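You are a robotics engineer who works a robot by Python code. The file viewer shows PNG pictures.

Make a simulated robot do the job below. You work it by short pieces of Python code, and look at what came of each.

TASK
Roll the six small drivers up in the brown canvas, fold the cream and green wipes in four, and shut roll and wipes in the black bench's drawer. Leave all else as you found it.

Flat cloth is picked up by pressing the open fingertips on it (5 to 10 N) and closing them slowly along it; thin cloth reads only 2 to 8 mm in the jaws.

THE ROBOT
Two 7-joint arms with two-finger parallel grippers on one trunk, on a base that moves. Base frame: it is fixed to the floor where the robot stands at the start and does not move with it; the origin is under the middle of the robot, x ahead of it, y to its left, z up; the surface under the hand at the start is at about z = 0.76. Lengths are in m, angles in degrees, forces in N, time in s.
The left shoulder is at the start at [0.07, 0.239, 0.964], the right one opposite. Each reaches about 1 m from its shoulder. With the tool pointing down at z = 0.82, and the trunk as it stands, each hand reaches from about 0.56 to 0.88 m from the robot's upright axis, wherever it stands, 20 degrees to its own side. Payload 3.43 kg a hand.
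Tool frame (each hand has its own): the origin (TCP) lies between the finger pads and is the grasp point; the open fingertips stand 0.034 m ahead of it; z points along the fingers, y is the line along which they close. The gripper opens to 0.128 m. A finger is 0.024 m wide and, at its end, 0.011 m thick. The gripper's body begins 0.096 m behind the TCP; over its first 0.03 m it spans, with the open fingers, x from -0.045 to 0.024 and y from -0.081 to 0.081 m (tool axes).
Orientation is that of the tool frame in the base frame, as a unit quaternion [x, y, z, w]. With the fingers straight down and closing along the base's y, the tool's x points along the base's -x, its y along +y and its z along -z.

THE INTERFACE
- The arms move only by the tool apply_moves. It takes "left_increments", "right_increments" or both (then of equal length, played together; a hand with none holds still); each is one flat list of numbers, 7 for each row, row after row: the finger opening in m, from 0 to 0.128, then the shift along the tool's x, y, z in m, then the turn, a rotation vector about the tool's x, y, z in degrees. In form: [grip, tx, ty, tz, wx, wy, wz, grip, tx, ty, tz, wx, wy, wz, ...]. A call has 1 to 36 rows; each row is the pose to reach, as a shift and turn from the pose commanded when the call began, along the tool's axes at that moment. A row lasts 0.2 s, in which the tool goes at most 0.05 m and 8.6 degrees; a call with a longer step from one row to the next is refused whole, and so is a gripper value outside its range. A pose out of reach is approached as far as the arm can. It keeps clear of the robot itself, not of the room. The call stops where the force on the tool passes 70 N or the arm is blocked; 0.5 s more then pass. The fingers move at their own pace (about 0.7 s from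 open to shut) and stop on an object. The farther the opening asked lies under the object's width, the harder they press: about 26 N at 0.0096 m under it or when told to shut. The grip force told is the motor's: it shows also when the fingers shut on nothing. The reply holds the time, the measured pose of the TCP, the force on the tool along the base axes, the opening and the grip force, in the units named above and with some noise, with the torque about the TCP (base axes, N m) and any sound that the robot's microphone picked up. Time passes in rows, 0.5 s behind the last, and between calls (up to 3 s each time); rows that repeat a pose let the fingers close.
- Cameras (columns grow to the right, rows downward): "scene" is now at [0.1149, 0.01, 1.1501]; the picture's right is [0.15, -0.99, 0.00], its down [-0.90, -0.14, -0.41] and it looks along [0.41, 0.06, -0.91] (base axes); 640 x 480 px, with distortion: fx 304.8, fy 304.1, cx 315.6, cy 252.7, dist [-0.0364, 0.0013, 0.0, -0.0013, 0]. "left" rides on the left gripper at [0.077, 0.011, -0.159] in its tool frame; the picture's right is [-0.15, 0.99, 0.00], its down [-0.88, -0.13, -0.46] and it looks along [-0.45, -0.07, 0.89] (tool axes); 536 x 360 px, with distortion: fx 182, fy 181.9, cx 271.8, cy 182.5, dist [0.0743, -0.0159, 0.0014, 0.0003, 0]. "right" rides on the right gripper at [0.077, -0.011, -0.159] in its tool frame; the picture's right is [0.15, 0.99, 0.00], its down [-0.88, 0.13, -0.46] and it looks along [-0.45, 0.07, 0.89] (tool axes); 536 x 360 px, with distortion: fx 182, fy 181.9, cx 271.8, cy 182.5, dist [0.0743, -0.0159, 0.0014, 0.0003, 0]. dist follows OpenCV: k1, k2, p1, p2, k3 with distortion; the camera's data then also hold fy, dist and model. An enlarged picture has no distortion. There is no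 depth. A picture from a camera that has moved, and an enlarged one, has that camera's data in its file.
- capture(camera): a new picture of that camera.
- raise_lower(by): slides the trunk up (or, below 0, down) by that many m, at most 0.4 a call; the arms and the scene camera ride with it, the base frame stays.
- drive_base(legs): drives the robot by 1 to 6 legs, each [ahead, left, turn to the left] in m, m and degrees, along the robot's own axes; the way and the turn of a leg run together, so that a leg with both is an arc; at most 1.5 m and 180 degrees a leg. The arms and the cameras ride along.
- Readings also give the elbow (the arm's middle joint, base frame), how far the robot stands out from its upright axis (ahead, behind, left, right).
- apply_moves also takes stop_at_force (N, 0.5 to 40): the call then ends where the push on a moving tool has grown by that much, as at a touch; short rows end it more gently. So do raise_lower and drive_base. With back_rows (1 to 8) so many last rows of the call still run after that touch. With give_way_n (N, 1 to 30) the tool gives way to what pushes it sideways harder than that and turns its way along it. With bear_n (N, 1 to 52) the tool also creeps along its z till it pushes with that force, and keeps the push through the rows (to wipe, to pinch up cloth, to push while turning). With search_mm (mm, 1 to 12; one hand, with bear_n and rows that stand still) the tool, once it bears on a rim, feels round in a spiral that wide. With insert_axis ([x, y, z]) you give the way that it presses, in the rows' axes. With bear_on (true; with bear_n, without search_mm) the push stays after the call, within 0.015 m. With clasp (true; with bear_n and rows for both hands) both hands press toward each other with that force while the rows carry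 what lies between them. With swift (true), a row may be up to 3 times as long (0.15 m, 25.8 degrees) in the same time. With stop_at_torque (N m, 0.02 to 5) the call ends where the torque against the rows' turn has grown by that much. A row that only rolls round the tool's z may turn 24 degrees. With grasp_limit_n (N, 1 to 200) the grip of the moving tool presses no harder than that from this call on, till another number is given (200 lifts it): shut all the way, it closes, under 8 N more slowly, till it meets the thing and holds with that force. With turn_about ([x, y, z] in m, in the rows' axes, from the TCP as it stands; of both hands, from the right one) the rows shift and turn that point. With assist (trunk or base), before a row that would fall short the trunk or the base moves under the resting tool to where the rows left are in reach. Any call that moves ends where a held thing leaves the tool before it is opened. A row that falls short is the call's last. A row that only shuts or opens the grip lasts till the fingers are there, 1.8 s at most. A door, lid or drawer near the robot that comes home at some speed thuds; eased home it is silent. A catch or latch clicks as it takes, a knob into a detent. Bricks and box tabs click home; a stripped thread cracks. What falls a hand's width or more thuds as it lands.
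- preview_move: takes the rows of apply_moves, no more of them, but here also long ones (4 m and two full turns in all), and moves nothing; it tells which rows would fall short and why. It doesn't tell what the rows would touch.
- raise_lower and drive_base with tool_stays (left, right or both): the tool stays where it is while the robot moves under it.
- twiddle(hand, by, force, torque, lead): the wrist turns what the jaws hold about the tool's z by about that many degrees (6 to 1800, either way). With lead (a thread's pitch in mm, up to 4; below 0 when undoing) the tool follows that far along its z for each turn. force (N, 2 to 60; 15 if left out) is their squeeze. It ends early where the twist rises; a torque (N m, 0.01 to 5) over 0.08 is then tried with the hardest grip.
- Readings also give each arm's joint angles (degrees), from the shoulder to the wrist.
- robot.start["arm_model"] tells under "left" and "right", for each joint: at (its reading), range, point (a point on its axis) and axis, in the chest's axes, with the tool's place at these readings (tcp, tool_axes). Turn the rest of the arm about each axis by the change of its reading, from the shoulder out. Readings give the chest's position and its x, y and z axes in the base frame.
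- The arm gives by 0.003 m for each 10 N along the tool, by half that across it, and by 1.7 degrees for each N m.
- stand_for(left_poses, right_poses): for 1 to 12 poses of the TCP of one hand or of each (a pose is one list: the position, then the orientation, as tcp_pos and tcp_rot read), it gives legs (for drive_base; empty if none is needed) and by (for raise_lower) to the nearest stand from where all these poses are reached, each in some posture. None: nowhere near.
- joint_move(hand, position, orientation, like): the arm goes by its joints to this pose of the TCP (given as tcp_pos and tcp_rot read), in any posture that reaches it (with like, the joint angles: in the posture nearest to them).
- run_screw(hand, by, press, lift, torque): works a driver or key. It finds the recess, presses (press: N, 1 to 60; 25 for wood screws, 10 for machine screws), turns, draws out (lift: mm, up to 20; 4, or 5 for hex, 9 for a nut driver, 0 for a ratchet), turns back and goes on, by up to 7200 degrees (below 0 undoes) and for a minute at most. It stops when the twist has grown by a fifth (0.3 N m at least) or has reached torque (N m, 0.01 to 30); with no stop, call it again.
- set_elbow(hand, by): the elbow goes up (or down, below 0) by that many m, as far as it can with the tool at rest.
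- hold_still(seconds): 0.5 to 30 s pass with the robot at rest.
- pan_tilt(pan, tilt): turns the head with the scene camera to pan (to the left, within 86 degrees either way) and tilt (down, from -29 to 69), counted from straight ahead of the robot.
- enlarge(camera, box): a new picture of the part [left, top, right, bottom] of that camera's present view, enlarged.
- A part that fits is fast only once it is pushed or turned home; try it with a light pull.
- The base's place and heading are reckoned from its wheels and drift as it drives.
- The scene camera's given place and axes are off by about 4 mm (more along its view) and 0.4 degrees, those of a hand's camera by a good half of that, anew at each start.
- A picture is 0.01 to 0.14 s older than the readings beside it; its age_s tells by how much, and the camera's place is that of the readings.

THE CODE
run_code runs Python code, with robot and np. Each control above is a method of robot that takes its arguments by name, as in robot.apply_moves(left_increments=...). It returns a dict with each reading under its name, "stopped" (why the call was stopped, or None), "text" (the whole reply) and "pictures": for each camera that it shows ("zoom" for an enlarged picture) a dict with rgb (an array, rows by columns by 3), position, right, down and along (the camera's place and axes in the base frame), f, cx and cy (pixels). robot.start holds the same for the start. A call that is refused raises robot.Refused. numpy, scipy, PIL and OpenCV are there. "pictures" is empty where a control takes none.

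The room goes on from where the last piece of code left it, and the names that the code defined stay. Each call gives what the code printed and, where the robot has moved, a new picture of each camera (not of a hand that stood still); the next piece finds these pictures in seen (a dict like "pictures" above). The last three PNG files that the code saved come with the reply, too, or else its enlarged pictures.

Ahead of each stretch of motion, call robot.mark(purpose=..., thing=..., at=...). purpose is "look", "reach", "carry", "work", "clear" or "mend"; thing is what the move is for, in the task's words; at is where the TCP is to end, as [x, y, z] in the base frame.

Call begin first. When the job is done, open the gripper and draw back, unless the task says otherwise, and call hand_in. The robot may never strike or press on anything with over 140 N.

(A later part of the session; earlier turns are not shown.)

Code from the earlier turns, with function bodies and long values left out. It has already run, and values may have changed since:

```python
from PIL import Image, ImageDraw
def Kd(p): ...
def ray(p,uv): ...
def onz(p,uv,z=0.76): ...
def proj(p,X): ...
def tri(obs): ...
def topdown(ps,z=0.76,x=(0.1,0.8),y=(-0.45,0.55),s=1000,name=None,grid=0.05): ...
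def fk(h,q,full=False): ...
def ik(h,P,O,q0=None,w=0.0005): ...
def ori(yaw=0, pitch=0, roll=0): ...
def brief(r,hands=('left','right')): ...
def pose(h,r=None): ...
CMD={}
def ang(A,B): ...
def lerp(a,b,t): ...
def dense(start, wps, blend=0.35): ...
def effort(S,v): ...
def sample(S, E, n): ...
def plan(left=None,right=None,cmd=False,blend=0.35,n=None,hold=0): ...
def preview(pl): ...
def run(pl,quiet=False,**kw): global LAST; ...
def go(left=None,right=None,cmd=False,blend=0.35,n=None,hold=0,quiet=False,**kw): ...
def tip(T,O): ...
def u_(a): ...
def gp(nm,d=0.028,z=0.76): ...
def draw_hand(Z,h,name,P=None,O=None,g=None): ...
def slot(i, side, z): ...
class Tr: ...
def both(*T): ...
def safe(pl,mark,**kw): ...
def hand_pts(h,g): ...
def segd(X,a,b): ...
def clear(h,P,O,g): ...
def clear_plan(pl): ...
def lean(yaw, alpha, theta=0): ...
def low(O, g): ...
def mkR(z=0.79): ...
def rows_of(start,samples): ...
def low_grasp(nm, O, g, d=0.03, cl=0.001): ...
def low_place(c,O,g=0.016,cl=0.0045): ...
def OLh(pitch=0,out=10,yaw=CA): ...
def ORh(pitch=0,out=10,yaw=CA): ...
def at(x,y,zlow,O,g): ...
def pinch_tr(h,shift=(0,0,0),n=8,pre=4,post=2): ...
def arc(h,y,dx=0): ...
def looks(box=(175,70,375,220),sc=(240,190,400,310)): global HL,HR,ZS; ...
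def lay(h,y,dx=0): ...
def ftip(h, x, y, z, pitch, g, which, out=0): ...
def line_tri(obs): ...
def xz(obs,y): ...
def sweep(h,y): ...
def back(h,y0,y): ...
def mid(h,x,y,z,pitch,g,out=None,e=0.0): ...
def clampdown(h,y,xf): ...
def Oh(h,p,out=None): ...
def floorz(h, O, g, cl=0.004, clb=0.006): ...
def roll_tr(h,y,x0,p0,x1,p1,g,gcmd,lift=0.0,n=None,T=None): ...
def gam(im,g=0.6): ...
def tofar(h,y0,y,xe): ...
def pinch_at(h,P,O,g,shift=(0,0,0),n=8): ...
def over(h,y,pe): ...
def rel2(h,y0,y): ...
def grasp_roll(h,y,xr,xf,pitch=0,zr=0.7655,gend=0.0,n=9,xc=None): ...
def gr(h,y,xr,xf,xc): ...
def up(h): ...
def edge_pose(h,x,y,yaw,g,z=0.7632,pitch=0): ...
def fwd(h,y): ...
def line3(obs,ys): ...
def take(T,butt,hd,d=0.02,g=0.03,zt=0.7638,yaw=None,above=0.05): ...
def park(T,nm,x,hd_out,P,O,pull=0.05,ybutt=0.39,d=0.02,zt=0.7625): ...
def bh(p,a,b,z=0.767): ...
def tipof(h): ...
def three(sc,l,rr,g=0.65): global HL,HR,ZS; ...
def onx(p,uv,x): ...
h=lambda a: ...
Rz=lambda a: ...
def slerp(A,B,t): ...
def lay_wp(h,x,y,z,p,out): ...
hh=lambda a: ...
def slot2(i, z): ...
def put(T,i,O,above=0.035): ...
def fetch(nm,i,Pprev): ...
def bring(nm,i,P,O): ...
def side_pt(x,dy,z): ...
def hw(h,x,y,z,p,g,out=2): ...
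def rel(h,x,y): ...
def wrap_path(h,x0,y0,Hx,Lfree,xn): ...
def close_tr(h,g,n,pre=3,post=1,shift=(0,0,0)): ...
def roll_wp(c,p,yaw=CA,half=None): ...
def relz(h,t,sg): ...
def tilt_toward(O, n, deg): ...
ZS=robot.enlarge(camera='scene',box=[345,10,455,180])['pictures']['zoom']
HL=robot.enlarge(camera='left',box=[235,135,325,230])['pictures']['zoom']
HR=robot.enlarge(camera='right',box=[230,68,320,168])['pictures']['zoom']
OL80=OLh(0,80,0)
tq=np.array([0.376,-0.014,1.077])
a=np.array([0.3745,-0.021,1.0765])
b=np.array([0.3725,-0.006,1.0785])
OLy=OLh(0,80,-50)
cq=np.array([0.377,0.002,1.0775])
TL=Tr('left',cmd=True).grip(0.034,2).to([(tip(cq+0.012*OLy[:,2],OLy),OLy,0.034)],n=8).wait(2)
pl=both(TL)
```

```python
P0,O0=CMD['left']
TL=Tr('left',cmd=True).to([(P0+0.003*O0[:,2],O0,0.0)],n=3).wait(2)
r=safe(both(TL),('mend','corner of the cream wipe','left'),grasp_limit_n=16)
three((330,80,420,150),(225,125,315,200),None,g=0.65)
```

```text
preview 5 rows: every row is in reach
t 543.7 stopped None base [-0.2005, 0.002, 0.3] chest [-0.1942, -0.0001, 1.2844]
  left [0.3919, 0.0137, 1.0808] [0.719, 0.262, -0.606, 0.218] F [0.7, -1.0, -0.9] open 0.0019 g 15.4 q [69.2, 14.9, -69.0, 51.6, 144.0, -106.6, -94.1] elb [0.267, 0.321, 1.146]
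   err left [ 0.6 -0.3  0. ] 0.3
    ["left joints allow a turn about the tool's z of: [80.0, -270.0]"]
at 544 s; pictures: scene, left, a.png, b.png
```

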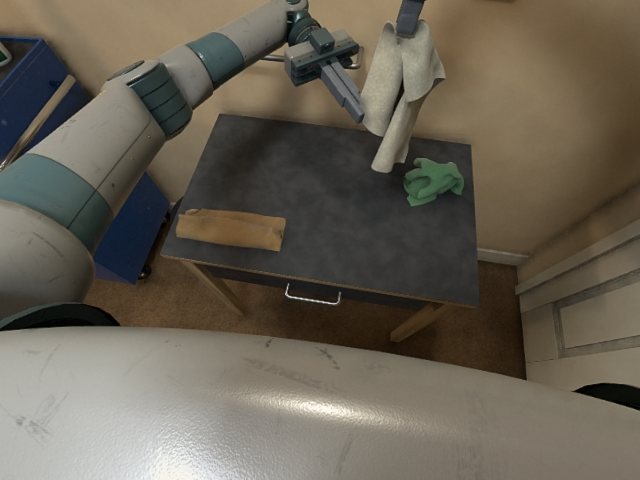

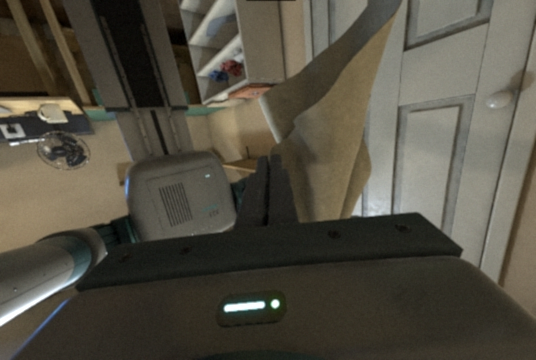

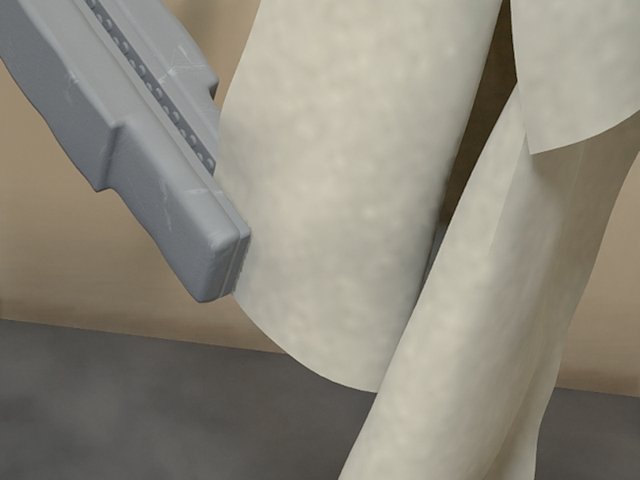

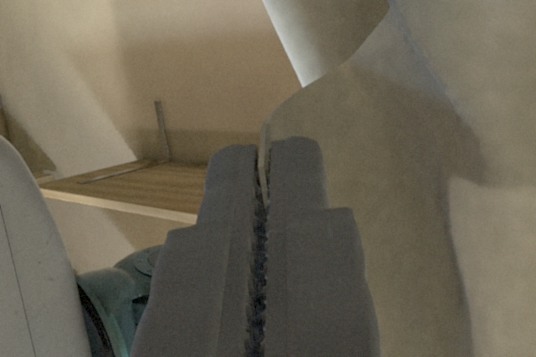

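```python
PL,OL=pose('left'); PR,OR=pose('right'); tl=tipof('left'); tr=tipof('right'); print(np.linalg.norm(tl-tr))
OLe=OLh(0,5,0); ORe=ORh(0,72,0)
def swap_path(tl,tr,OL,OR,OLe,ORe,m1,th1,d1,k=6):
    m0=(tl+tr)/2; d0=np.linalg.norm(tl-tr); th0=np.arctan2(tl[2]-tr[2],tl[1]-tr[1]); wl=[];wr=[]; dx0=(tl-tr)[0]
    for t in np.linspace(0,1,k)[1:]:
        th=th0+(th1-th0)*t; L=d0+(d1-d0)*t; dx=dx0*(1-t); Lp=np.sqrt(L*L-dx*dx)
        d=0.5*np.array([dx,Lp*np.cos(th),Lp*np.sin(th)]); m=m0+(np.array(m1)-m0)*t
        a=slerp(OL,OLe,t); b=slerp(OR,ORe,t); wl.append((tip(m+d,a),a,0.0)); wr.append((tip(m-d,b),b,0.0))
    return wl,wr
wl,wr=swap_path(tl,tr,OL,OR,OLe,ORe,(0.38,0.025,1.155),np.radians(70),0.135)
TL=Tr('left').to(wl,n=16); TR=Tr('right').to(wr,n=16)
Pe=wr[-1][0]; O80=ORh(0,80,0)
TR.grip(0.03,2).to([(Pe-0.04*ORe[:,2],ORe,0.035),(tip((0.38,-0.09,0.975),O80),O80,0.04)],n=7)
pl=both(TL,TR); clear_plan(pl)
r=safe(pl,('carry','cream wipe hung by its corner','left'))
r=robot.hold_still(seconds=1.5)
three((250,10,430,210),(210,65,330,175),(190,70,350,220),g=0.7)
```

```text
0.14832934258033761
 clear left {'wall': 0.0668, 'rail': 0.058, 'table': 0.2493}
 clear right {'wall': 0.244, 'rail': 0.2216, 'table': 0.1367}
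 hand-hand 0.113
preview 25 rows: every row is in reach
t 550.4 stopped None base [-0.2005, 0.002, 0.3] chest [-0.1953, -0.0011, 1.2833]
  left [0.3788, 0.0513, 1.2519] [0.705, 0.708, -0.029, 0.032] F [-0.4, -0.3, -0.6] open 0.0019 g 15.7 q [110.9, 23.5, -88.0, 95.1, 111.2, -93.4, -16.4] elb [0.247, 0.381, 1.43]
  right [0.38, -0.1232, 0.9813] [0.542, -0.541, -0.454, -0.455] F [0.4, -0.2, -0.7] open 0.0386 g 0.2 q [37.2, 44.8, -48.4, 92.7, 133.1, -56.2, -82.9] elb [0.083, -0.523, 1.041]
   err left [-1.2  0.3 -0.4] 0.3
   err right [0.  0.3 0.4] 0.1
    ["left joints allow a turn about the tool's z of: [160.0, -220.0]", "right joints allow a turn about the tool's z of: [270.0, -100.0]"]
at 553 s; pictures: scene, right, left, a.png, b.png, c.png
```

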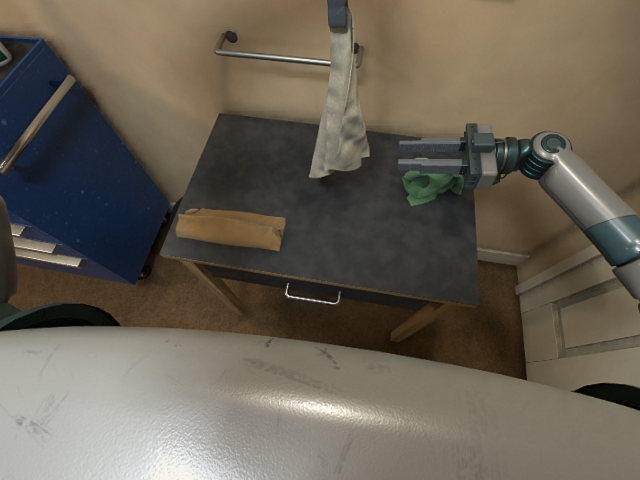

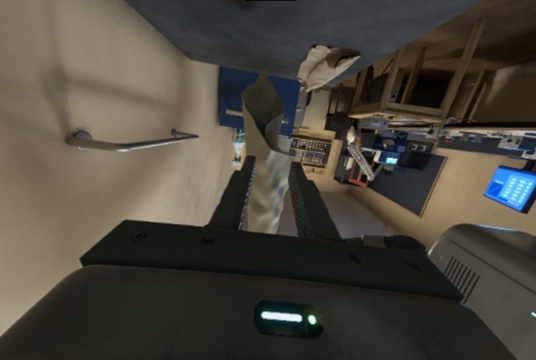

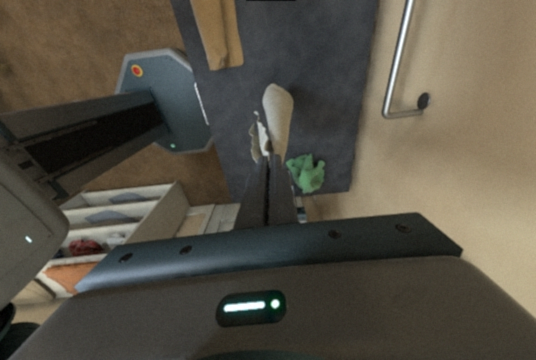

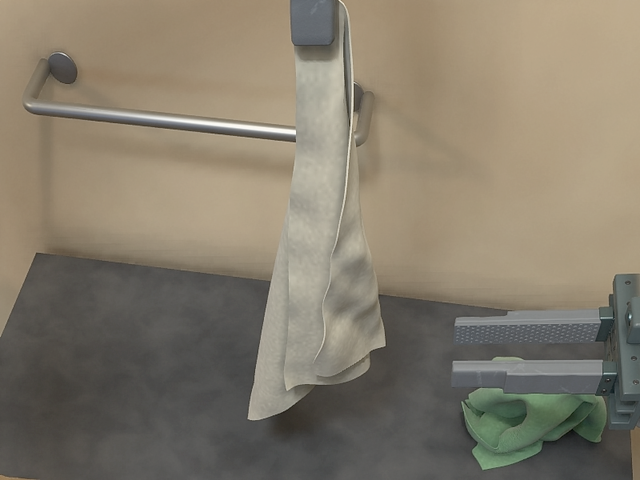

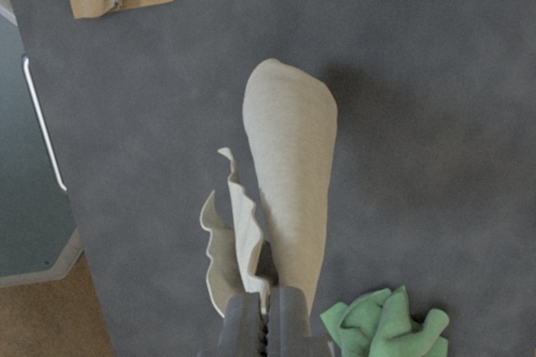

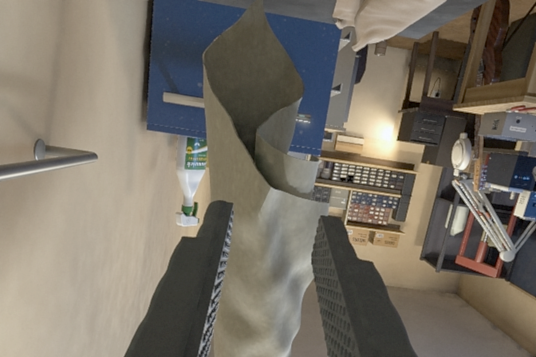

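```python
three((295,115,385,190),(235,100,305,165),(240,120,315,190),g=0.65)
Image.open('a.png').resize((1280,960),Image.LANCZOS).save('a.png')
```

```text
at 556 s; pictures: b.png, c.png, a.png
```

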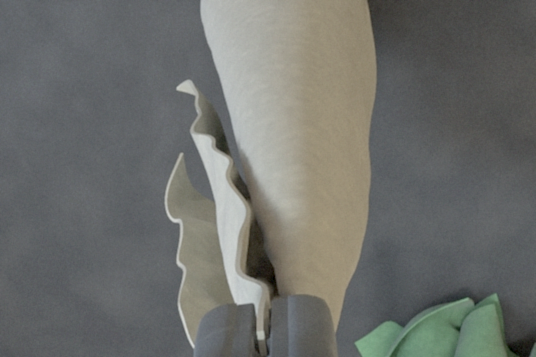

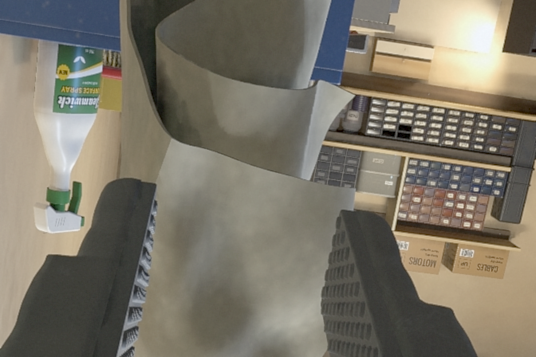

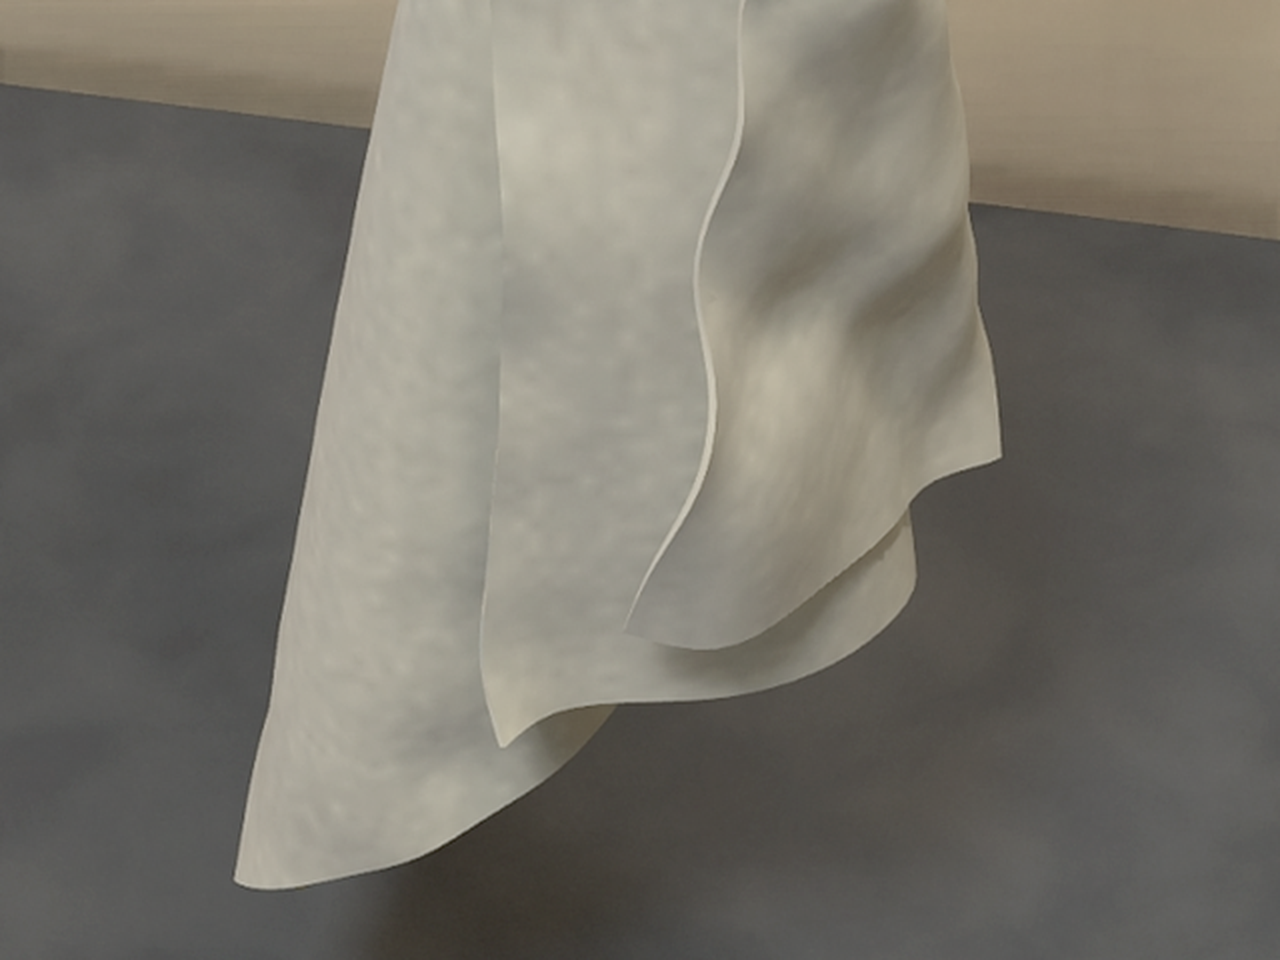

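```python
print('P',tri([(ZS,hh((625,630))),(HL,(181,153))]),tri([(ZS,hh((625,630))),(HR,(355,188))]))
print('P2',tri([(ZS,hh((715,648))),(HR,(355,188))]))
print('S',tri([(ZS,hh((502,746))),(HL,(178,89)),(HR,(354,95))]))
print('fold',tri([(ZS,hh((1001,457))),(HR,(172,141))]))
print('edge',tri([(ZS,hh((712,430))),(HL,(166,205))]),tri([(ZS,hh((698,270))),(HL,(180,225))]))
print(tipof('left'))
```

```text
P (array([0.3405, 0.0279, 0.9767]), array([0.0007, 0.0007])) (array([0.3375, 0.0271, 0.9782]), array([0.0015, 0.0015]))
P2 (array([0.3394, 0.0123, 0.9756]), array([0.0007, 0.0007]))
S (array([0.3398, 0.0468, 0.9465]), array([0.0011, 0.0014, 0.0009]))
fold (array([ 0.3992, -0.0311,  0.9636]), array([0.0001, 0.0001]))
edge (array([0.3372, 0.0198, 1.0254]), array([0.0029, 0.0029])) (array([0.3437, 0.0225, 1.0511]), array([0.0004, 0.0004]))
[0.379  0.0484 1.218 ]
at 556 s; pictures: none, as the robot has not moved
```

```python
PL,OL=pose('left'); Tp=tipof('left'); OL2=Rz(105)@OL
Oa=ORh(0,80,-45)
TL=Tr('left').to([(tip(Tp,OL2),OL2,0.0)],n=18)
TR=Tr('right').wait(4).to([(tip((0.370,-0.03,0.998),Oa),Oa,0.024)],n=14)
pl=both(TL,TR); clear_plan(pl)
r=safe(pl,('reach','second corner of the cream wipe','right'))
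r=robot.hold_still(seconds=1.5)
three((305,110,395,185),(225,90,315,170),(230,110,320,190),g=0.65)
```

```text
clear left {'wall': 0.2392, 'rail': 0.3079, 'table': 0.4569}
 clear right {'wall': 0.244, 'rail': 0.2265, 'table': 0.1371}
 hand-hand 0.213
preview 18 rows: every row is in reach
t 560.5 stopped None base [-0.2005, 0.002, 0.3] chest [-0.1954, -0.0011, 1.2829]
  left [0.3769, 0.047, 1.2516] [-0.131, 0.991, 0.009, 0.041] F [1.4, -1.9, 2.3] open 0.0019 g 15.9 q [122.9, 19.4, -103.9, 96.6, 115.4, -85.1, 87.3] elb [0.221, 0.353, 1.502]
  right [0.3463, -0.0537, 1.0034] [-0.293, 0.71, 0.244, 0.592] F [-2.4, 1.3, -0.4] open 0.0254 g 0.0 q [73.1, 46.4, -116.2, 130.6, 140.4, 47.9, -73.1] elb [0.17, -0.529, 1.177]
   err left [ 0.7 -0.5 -0.3] 0.3
   err right [-0.  -0.  -0.5] 0.4
    ["left joints allow a turn about the tool's z of: [260.0, -110.0]", "right joints allow a turn about the tool's z of: [280.0, -120.0]"]
at 563 s; pictures: scene, right, left, a.png, b.png, c.png
```

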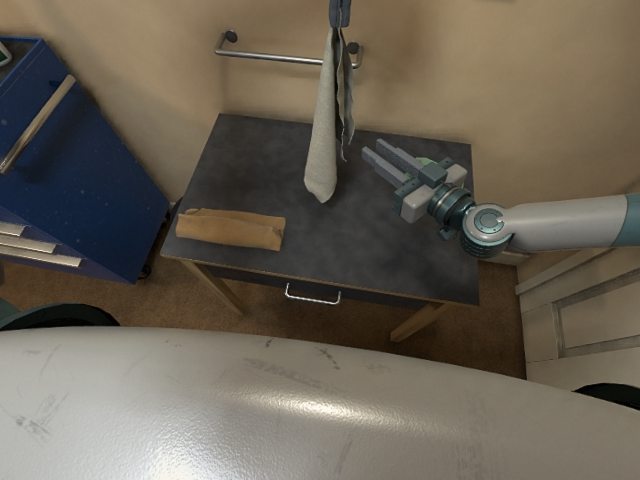

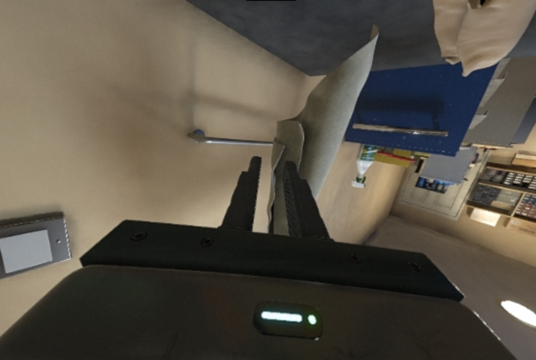

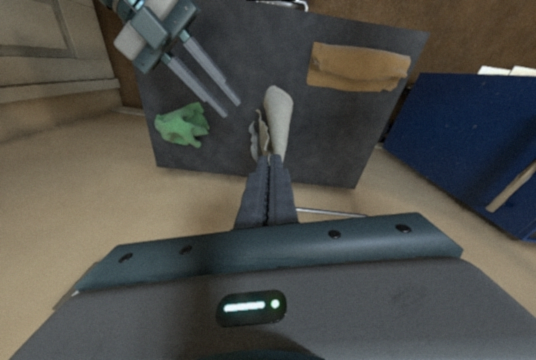

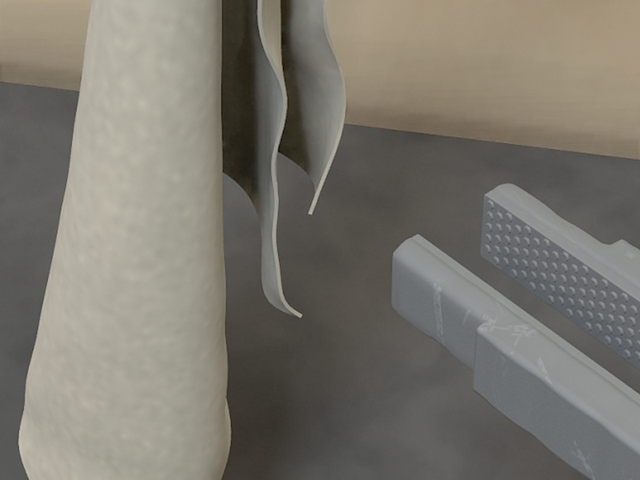

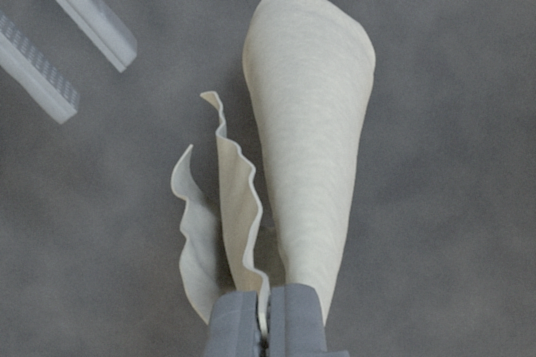

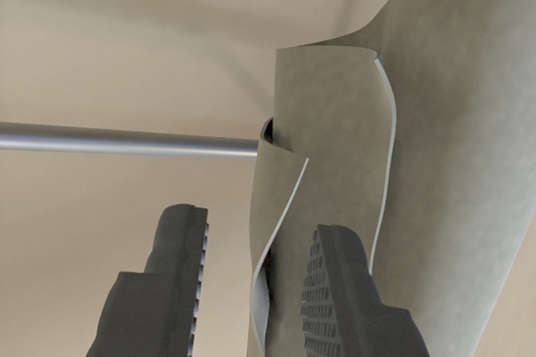

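```python
print('P',tri([(ZS,(310,213)),(HL,(191,145)),(HR,(307,158))]))
print('edge',tri([(ZS,(345,112)),(HR,(254,283))]),tri([(ZS,(345,112)),(HL,(172,186))]))
print('S',tri([(ZS,(301,317)),(HL,(201,95)),(HR,(378,58))]))
print('Sedge',tri([(ZS,(273,200)),(HR,(383,205))]),tri([(ZS,(273,200)),(HL,(218,133))]))
print('Pbottom',tri([(ZS,(316,185)),(HR,(259,138))]))
```

```text
P (array([0.3956, 0.0131, 0.9785]), array([0.0023, 0.0025, 0.0029]))
edge (array([0.4022, 0.0077, 1.0185]), array([0.0008, 0.0008])) (array([0.406 , 0.0061, 1.016 ]), array([0.0011, 0.0011]))
S (array([0.3772, 0.0132, 0.9478]), array([0.0031, 0.0007, 0.0036]))
Sedge (array([0.3806, 0.0299, 0.9919]), array([0.0071, 0.0071])) (array([0.3839, 0.0252, 0.9973]), array([0.0011, 0.0011]))
Pbottom (array([0.4148, 0.0138, 0.9744]), array([0.0007, 0.0007]))
at 563 s; pictures: none, as the robot has not moved
```

```python
Oa=ORh(0,82,-78); tp_=np.array([0.4155,0.0125,0.990]); f=Oa[:,2]
TR=Tr('right').to([(tip(tp_-0.05*f,Oa),Oa,0.018),(tip(tp_-0.028*f,Oa),Oa,0.018,0.5)])
pl=both(TR); clear_plan(pl)
r=safe(pl,('reach','second corner of the cream wipe','right'))
three((320,125,380,175),(235,100,295,150),(240,125,310,185),g=0.65)
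```

```text
clear right {'wall': 0.2978, 'rail': 0.2232, 'table': 0.1481}
preview 6 rows: every row is in reach
t 566.6 stopped None base [-0.2005, 0.002, 0.3] chest [-0.1955, -0.0002, 1.2842]
  right [0.3553, -0.0002, 0.9994] [-0.08, 0.749, 0.067, 0.654] F [-4.9, 2.4, -0.8] open 0.0186 g 0.2 q [57.4, 22.7, -103.7, 127.7, 148.0, 97.2, -88.5] elb [0.21, -0.374, 1.059]
   err right [-0.1  0.1  0.8] 0.3
    ["right joints allow a turn about the tool's z of: [270.0, -110.0]"]
at 567 s; pictures: scene, right, a.png, b.png, c.png
```

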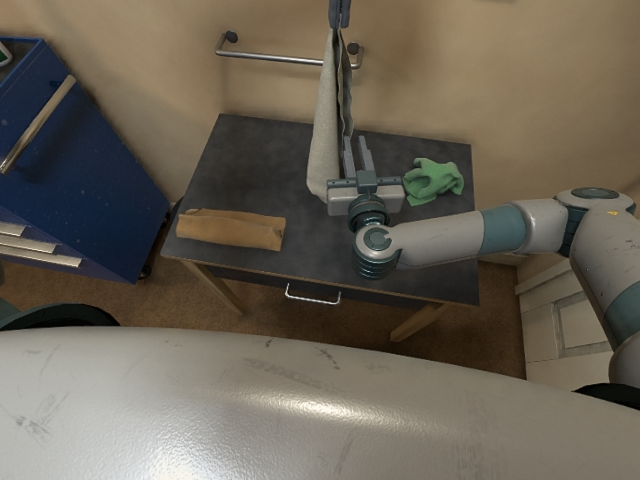

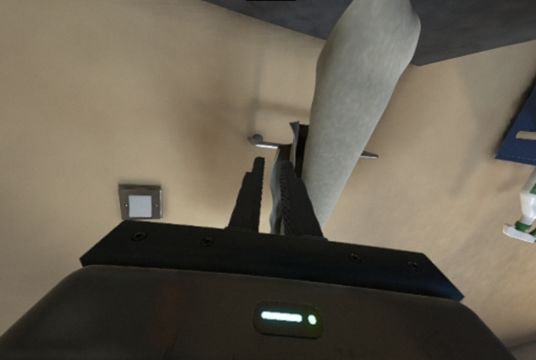

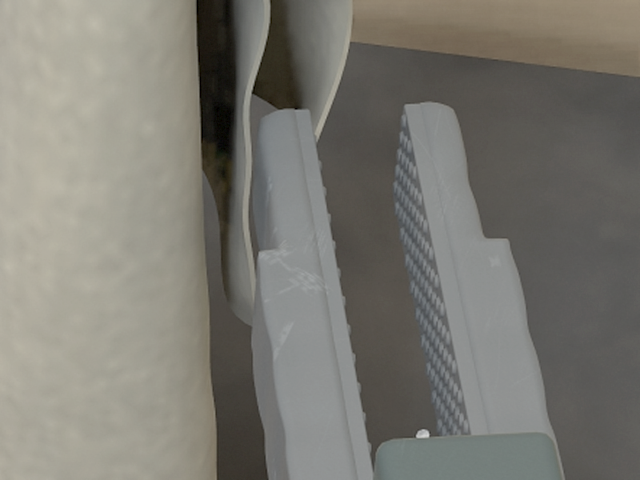

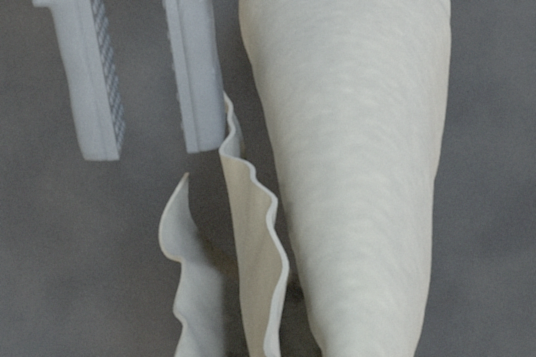

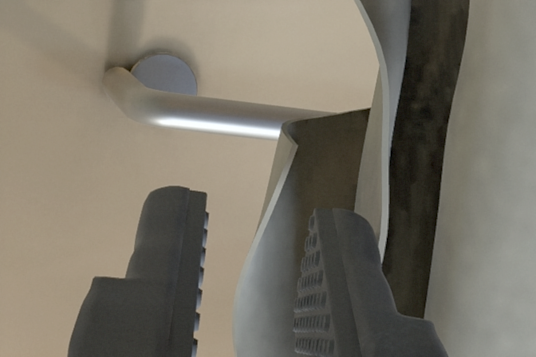

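```python
tq=tp_+[0,0.003,0]
TR=Tr('right',cmd=True).to([(tip(tq-0.024*f,Oa),Oa,0.018),(tip(tq,Oa),Oa,0.018)],n=4).to([(tip(tq+[0,-0.002,0],Oa),Oa,0.0)],n=2).wait(2)
r=safe(both(TR),('reach','second corner of the cream wipe','right'),grasp_limit_n=16)
three((320,115,380,165),(235,100,295,150),(240,125,310,185),g=0.65)
```

```text
preview 8 rows: every row is in reach
t 569.3 stopped None base [-0.2005, 0.002, 0.3] chest [-0.1954, -0.0002, 1.2842]
  right [0.3826, 0.0068, 0.9953] [-0.08, 0.75, 0.067, 0.653] F [-4.2, 2.9, -0.2] open 0.0019 g 16.1 q [58.3, 22.4, -102.1, 123.6, 150.2, 93.1, -87.4] elb [0.214, -0.372, 1.064]
   err right [0.  0.3 0.6] 0.2
    ["right joints allow a turn about the tool's z of: [250.0, -110.0]"]
at 570 s; pictures: scene, right, a.png, b.png, c.png
```

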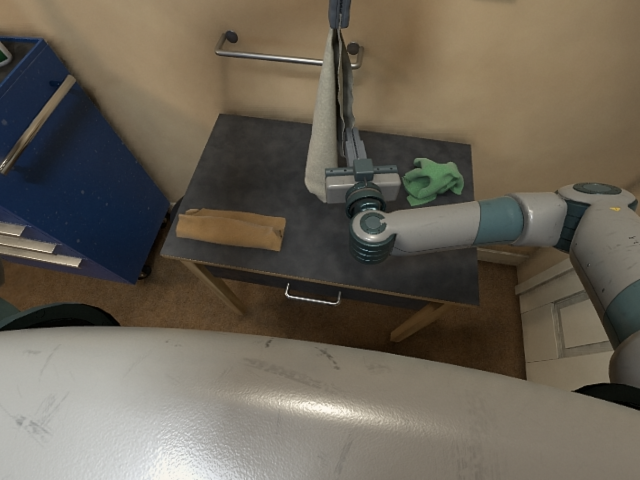

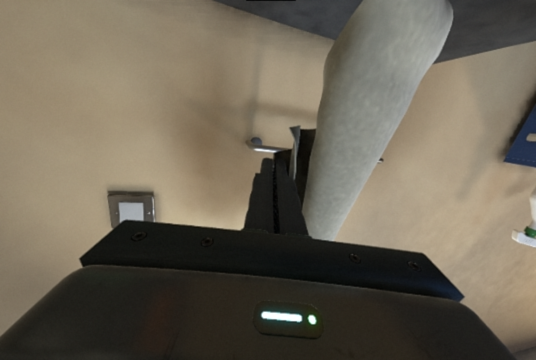

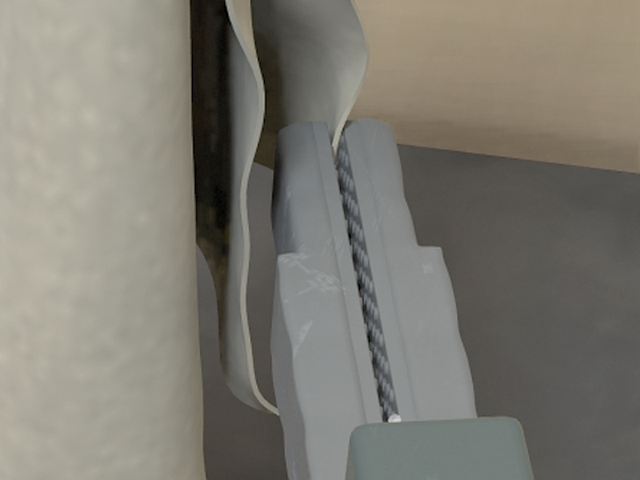

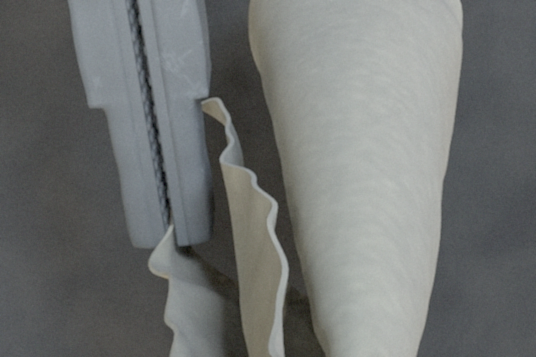

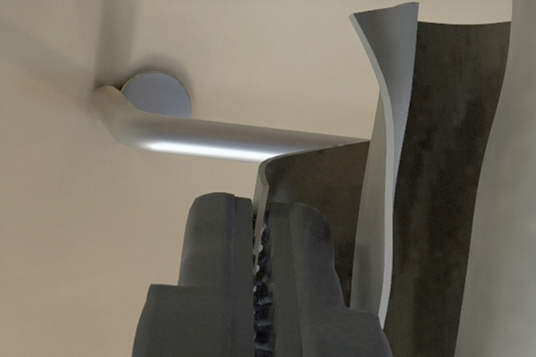

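```python
PL,OL=pose('left'); PR,OR=pose('right'); tl=tipof('left'); tr=tipof('right'); print(np.linalg.norm(tl-tr))
wl,wr=swap_path(tl,tr,OL,OR,OLh(0,12,0),ORh(0,12,0),(0.39,0.0,1.10),0.0,0.234,k=8)
TL=Tr('left').to(wl,n=20); TR=Tr('right').to(wr,n=20)
pl=both(TL,TR); clear_plan(pl)
print([round(float(np.linalg.norm(a[0]+0.034*a[1][:,2]-b[0]-0.034*b[1][:,2])),3) for a,b in zip(TL.sm,TR.sm)])
r=safe(pl,('carry','cream wipe spread open','right'))
three((270,50,470,220),(190,60,350,200),(190,60,350,200),g=0.7)
```

```text
0.23289541848618536
 clear left {'wall': 0.2323, 'rail': 0.2353, 'table': 0.3375}
 clear right {'wall': 0.234, 'rail': 0.197, 'table': 0.1523}
 hand-hand 0.173
[0.232, 0.232, 0.232, 0.232, 0.232, 0.232, 0.232, 0.232, 0.232, 0.232, 0.233, 0.232, 0.232, 0.233, 0.232, 0.233, 0.233, 0.233, 0.233, 0.234]
preview 20 rows: right hand would fall short: row 4, 5, 6, 7, 8, 9, 10, 11, 12, 13, 14, 15, 16, 17, 18, 19, 20 (row 4: joint 5 at its end (1 is at the shoulder); short by 0.007 m and 3.0 degrees; another posture of the arm reaches the last pose; with assist the robot looks for a place from which the rows are in reach)
NOT RUN
at 570 s; pictures: scene, a.png, b.png, c.png
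```

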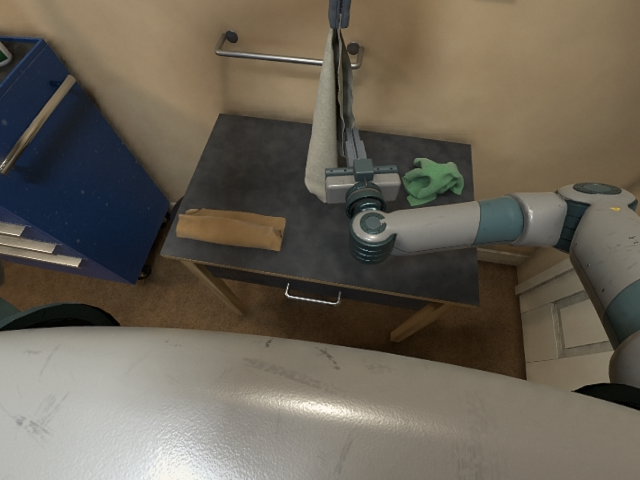

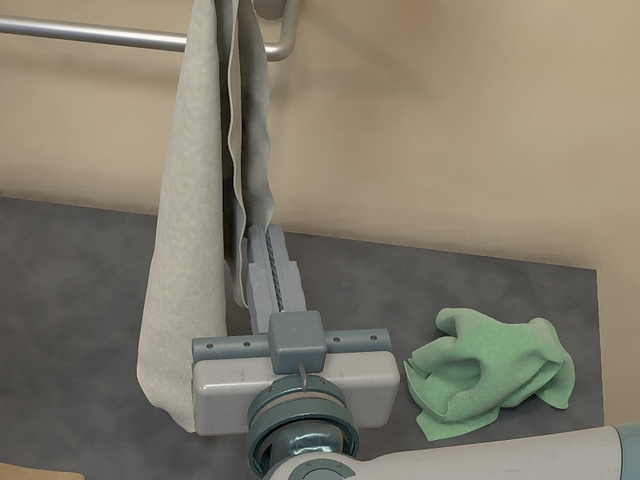

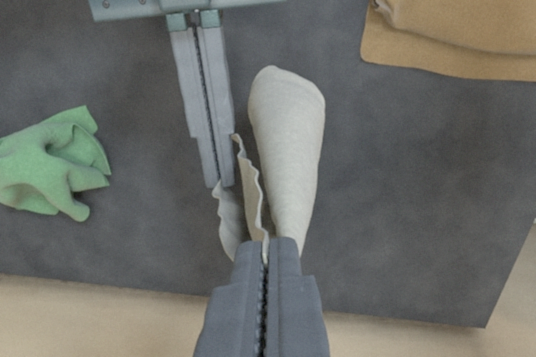

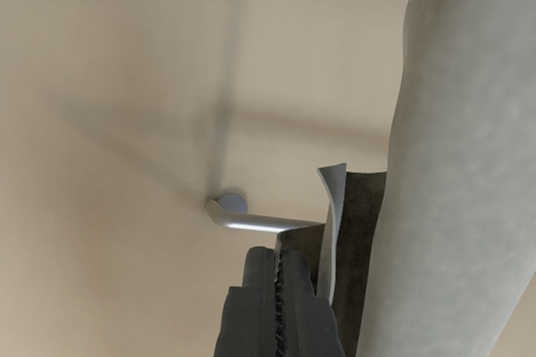

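```python
def stretch_path(m1,d1,OLf,ORf,ths,k=None):
    tl=tipof('left'); tr=tipof('right'); m0=(tl+tr)/2; d0=np.linalg.norm(tl-tr); th0=np.arctan2(tl[2]-tr[2],tl[1]-tr[1]); dx0=(tl-tr)[0]; wl=[];wr=[]
    for t,s in ths:
        th=th0*(1-s); L=d0+(d1-d0)*t; dx=dx0*(1-t); Lp=np.sqrt(L*L-dx*dx)
        d=0.5*np.array([dx,Lp*np.cos(th),Lp*np.sin(th)]); m=m0+(np.array(m1)-m0)*t
        a=OLf(t); b=ORf(t); wl.append((tip(m+d,a),a,0.0)); wr.append((tip(m-d,b),b,0.0))
    return wl,wr
ths=[(t,t) for t in np.linspace(0,1,11)[1:]]
OLf=lambda t: slerp(OL,OLh(0,12,0),t)
ORf=lambda t: ORh(0,float(np.interp(t,[0,0.5,1],[82,80,12])),float(np.interp(t,[0,0.5,1],[-78,0,0])))
wl,wr=stretch_path((0.39,0.0,1.10),0.234,OLf,ORf,ths)
TL=Tr('left'); TR=Tr('right')
def paired(TL,TR,wl,wr,per):
    # sample both hands on the same clock, eased at both ends
    KL=[TL.cur]+wl; KR=[TR.cur]+wr; N=per*len(wl)
    for i in range(1,N+1):
        u=i/N; a=0.15; s=(u*u/(2*a) if u<a else (u-a/2 if u<1-a else 1-a-(1-u)**2/(2*a)))/(1-a); s*=len(wl); j=min(int(s),len(wl)-1)
        TL.sm.append(lerp(KL[j][:3],KL[j+1][:3],s-j)); TR.sm.append(lerp(KR[j][:3],KR[j+1][:3],s-j))
paired(TL,TR,wl,wr,3)
pl=both(TL,TR); clear_plan(pl)
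r=safe(pl,('carry','cream wipe spread open','right'))
three((270,50,470,220),(190,60,350,200),(190,60,350,200),g=0.7)
```

```text
clear left {'wall': 0.2323, 'rail': 0.2353, 'table': 0.3375}
 clear right {'wall': 0.2212, 'rail': 0.1967, 'table': 0.1448}
 hand-hand 0.188
preview 30 rows: every row is in reach
t 576.9 stopped None base [-0.2004, 0.002, 0.3] chest [-0.1948, -0.0002, 1.2838]
  left [0.3897, 0.123, 1.1332] [0.701, 0.706, -0.073, 0.072] F [-0.2, 0.0, -0.3] open 0.0019 g 15.3 q [102.1, 36.5, -94.2, 104.3, 104.6, -79.6, -22.7] elb [0.224, 0.469, 1.358]
  right [0.3903, -0.125, 1.1329] [0.704, -0.702, -0.076, -0.073] F [0.7, 0.8, 1.4] open 0.0019 g 16.2 q [89.0, 36.3, -75.6, 104.4, 97.1, -92.3, -21.0] elb [0.235, -0.467, 1.286]
   err left [-0.3 -1.1 -0.1] 0.5
   err right [ 0.3 -0.9 -0.4] 0.3
    ["left joints allow a turn about the tool's z of: [150.0, -220.0]", "right joints allow a turn about the tool's z of: [190.0, -150.0]"]
at 577 s; pictures: scene, right, left, a.png, b.png, c.png
```

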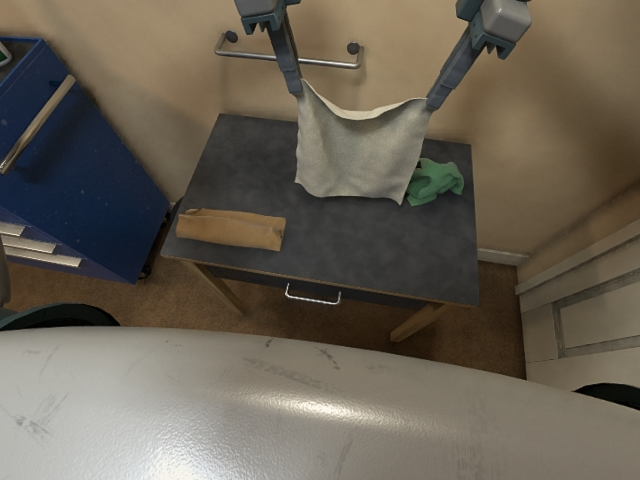

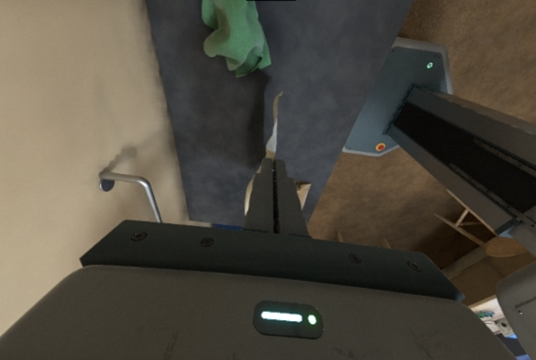

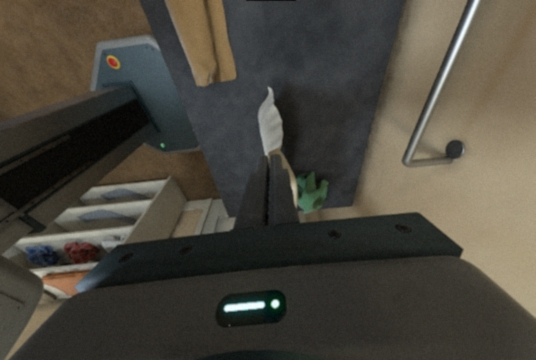

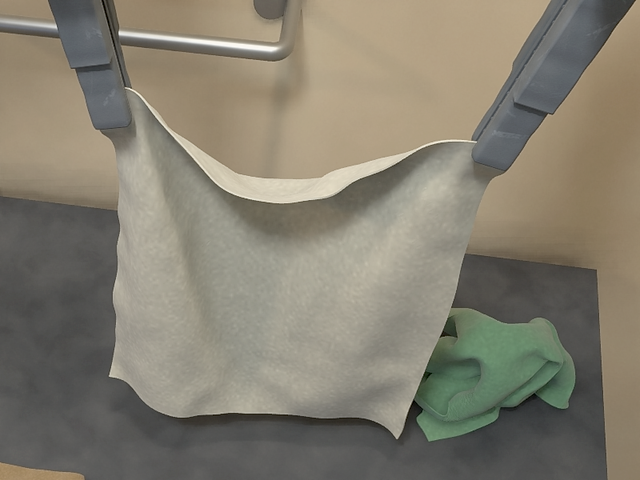

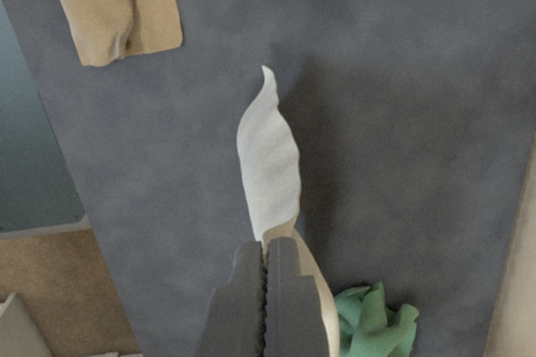

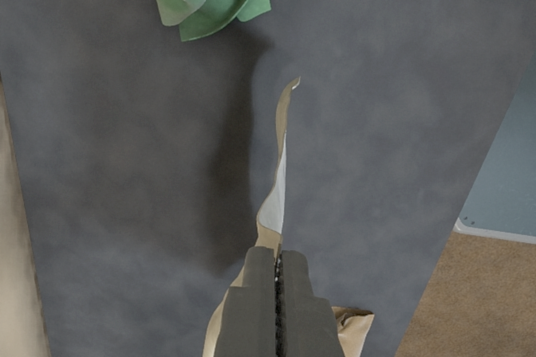

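```python
bl,e1_=tri([(ZS,(109,376)),(HL,(263,66))]); br,e2_=tri([(ZS,(398,439)),(HR,(300,77))]); print(bl,e1_,br,e2_,np.linalg.norm(bl-br))
print(tipof('left'),tipof('right'))
top=[(125,89),(160,122),(200,165),(228,192),(275,203),(325,197),(360,176),(415,151),(445,142),(475,142)]
for xx in (0.39,0.375):
    X=np.array([onx(ZS,uv,xx+(0.39-xx)*abs(2*i/9-1)**2) for i,uv in enumerate(top)]); print(np.linalg.norm(np.diff(X,axis=0),axis=1).sum(),np.linalg.norm(X[0]-X[-1]),X[0].round(3),X[4].round(3),X[-1].round(3))
```

```text
[0.3932 0.1398 0.827 ] [0.0002 0.0002] [ 0.3749 -0.1347  0.8145] [0.0024 0.0024] 0.27541636590401364
[0.3897 0.1161 1.0999] [ 0.3901 -0.1179  1.0997]
0.2657578922208876 0.21848476351780896 [0.39  0.11  1.123] [0.39  0.008 1.05 ] [ 0.39  -0.108  1.112]
0.2562122984147847 0.21848476351780896 [0.39  0.11  1.123] [0.375 0.008 1.063] [ 0.39  -0.108  1.112]
at 577 s; pictures: none, as the robot has not moved
```

```python
def pair(x,yc,zl,p,half,out=10,dz=0.0,dx=0.0,g=0.0):
    a=OLh(p,out,0); b=ORh(p,out,0)
    return (tip((x,yc+half,zl),a),a,g),(tip((x+dx,yc-half,zl+dz),b),b,g)
YC=-0.03; HF=0.131
W1=[pair(0.33,-0.012,1.095,-6,0.127,12,0.004),pair(0.25,-0.024,1.08,-14,HF,12,0.008),pair(0.185,YC,1.06,-20,HF,12,0.010)]
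W2=[pair(0.215,YC,1.03,-18,HF,12,0.010),pair(0.265,YC,1.0,-14,HF,11,0.010),pair(0.325,YC,0.945,-7,HF,10,0.008),pair(0.385,YC,0.888,0,HF,10,0.006)]
TL=Tr('left'); TR=Tr('right')
paired(TL,TR,[w[0] for w in W1],[w[1] for w in W1],4); paired(TL,TR,[w[0] for w in W2],[w[1] for w in W2],4)
pl=both(TL,TR); clear_plan(pl)
r=safe(pl,('work','lower half of the cream wipe laid flat','right'))
three((270,150,440,290),(170,60,370,220),(170,60,370,220),g=0.7)
```

```text
clear left {'wall': 0.2372, 'rail': 0.1634, 'table': 0.1259}
 clear right {'wall': 0.2365, 'rail': 0.2251, 'table': 0.1319}
 hand-hand 0.211
preview 28 rows: every row is in reach
t 583.0 stopped None base [-0.2005, 0.002, 0.3] chest [-0.195, -0.0006, 1.2838]
  left [0.3849, 0.1062, 0.9222] [0.706, 0.702, -0.062, 0.066] F [0.2, -0.2, 0.0] open 0.0019 g 14.6 q [86.4, 32.6, -105.0, 102.8, 86.2, -64.3, -20.2] elb [0.245, 0.445, 1.252]
  right [0.3853, -0.1665, 0.9274] [-0.704, 0.704, 0.063, 0.065] F [0.3, 1.1, 2.7] open 0.0019 g 15.8 q [72.6, 41.0, -84.3, 104.6, 80.2, -78.2, -27.1] elb [0.201, -0.495, 1.184]
   err left [-0.1 -0.7  0.7] 0.6
   err right [ 0.3  0.4 -0.1] 0.4
    ["left joints allow a turn about the tool's z of: [150.0, -190.0]", "right joints allow a turn about the tool's z of: [200.0, -140.0]"]
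at 583 s; pictures: scene, right, left, a.png, b.png, c.png
```

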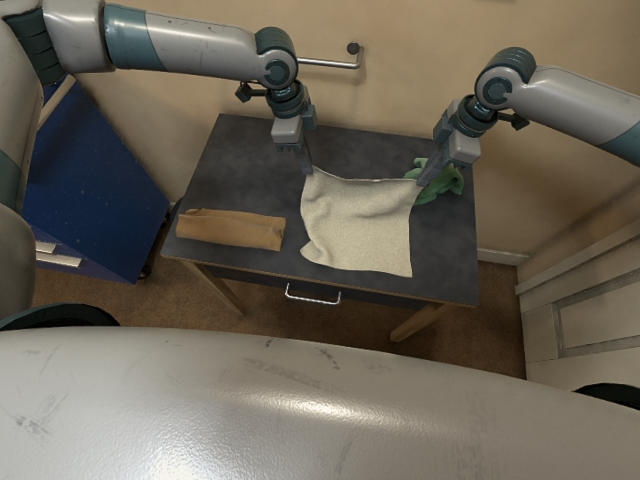

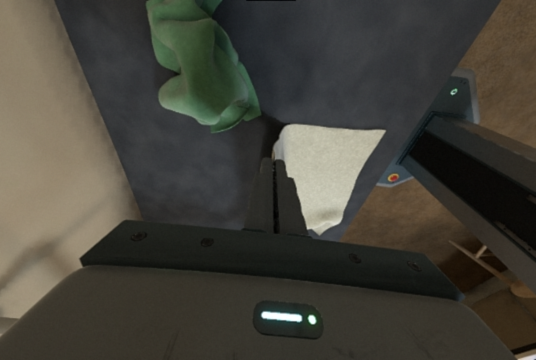

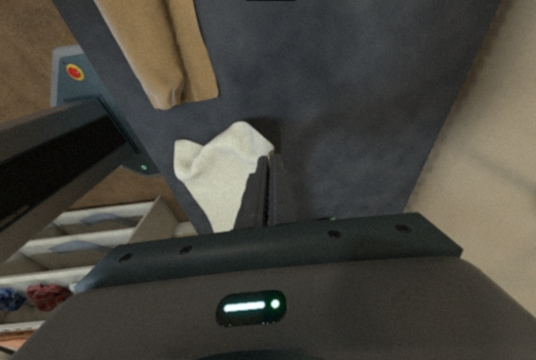

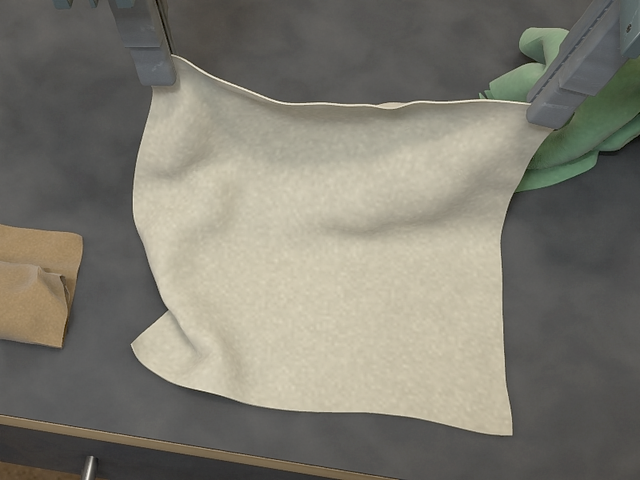

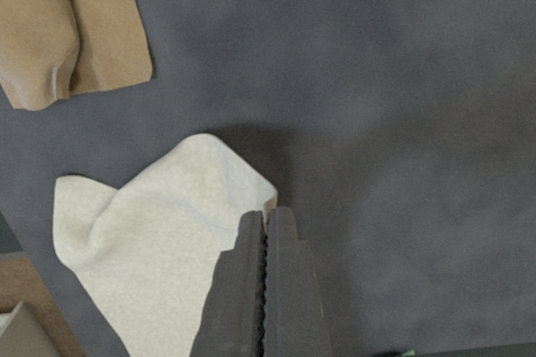

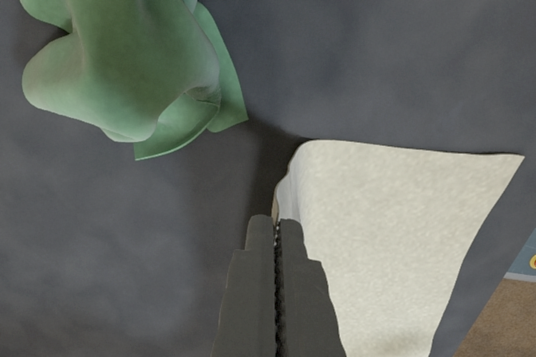

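```python
topdown(ZS,0.763,(0.16,0.46),(-0.22,0.16),2600,'a.png',grid=0.02)
HL=robot.enlarge(camera='left',box=[160,105,290,200])['pictures']['zoom']; Image.fromarray(gam(HL['rgb'],0.8)).resize((1072,714),Image.LANCZOS).save('b.png')
Z2=robot.enlarge(camera='scene',box=[285,195,365,275])['pictures']['zoom']; Image.fromarray(gam(Z2['rgb'],0.9)).save('c.png')
```

```text
at 583 s; pictures: a.png, b.png, c.png
```

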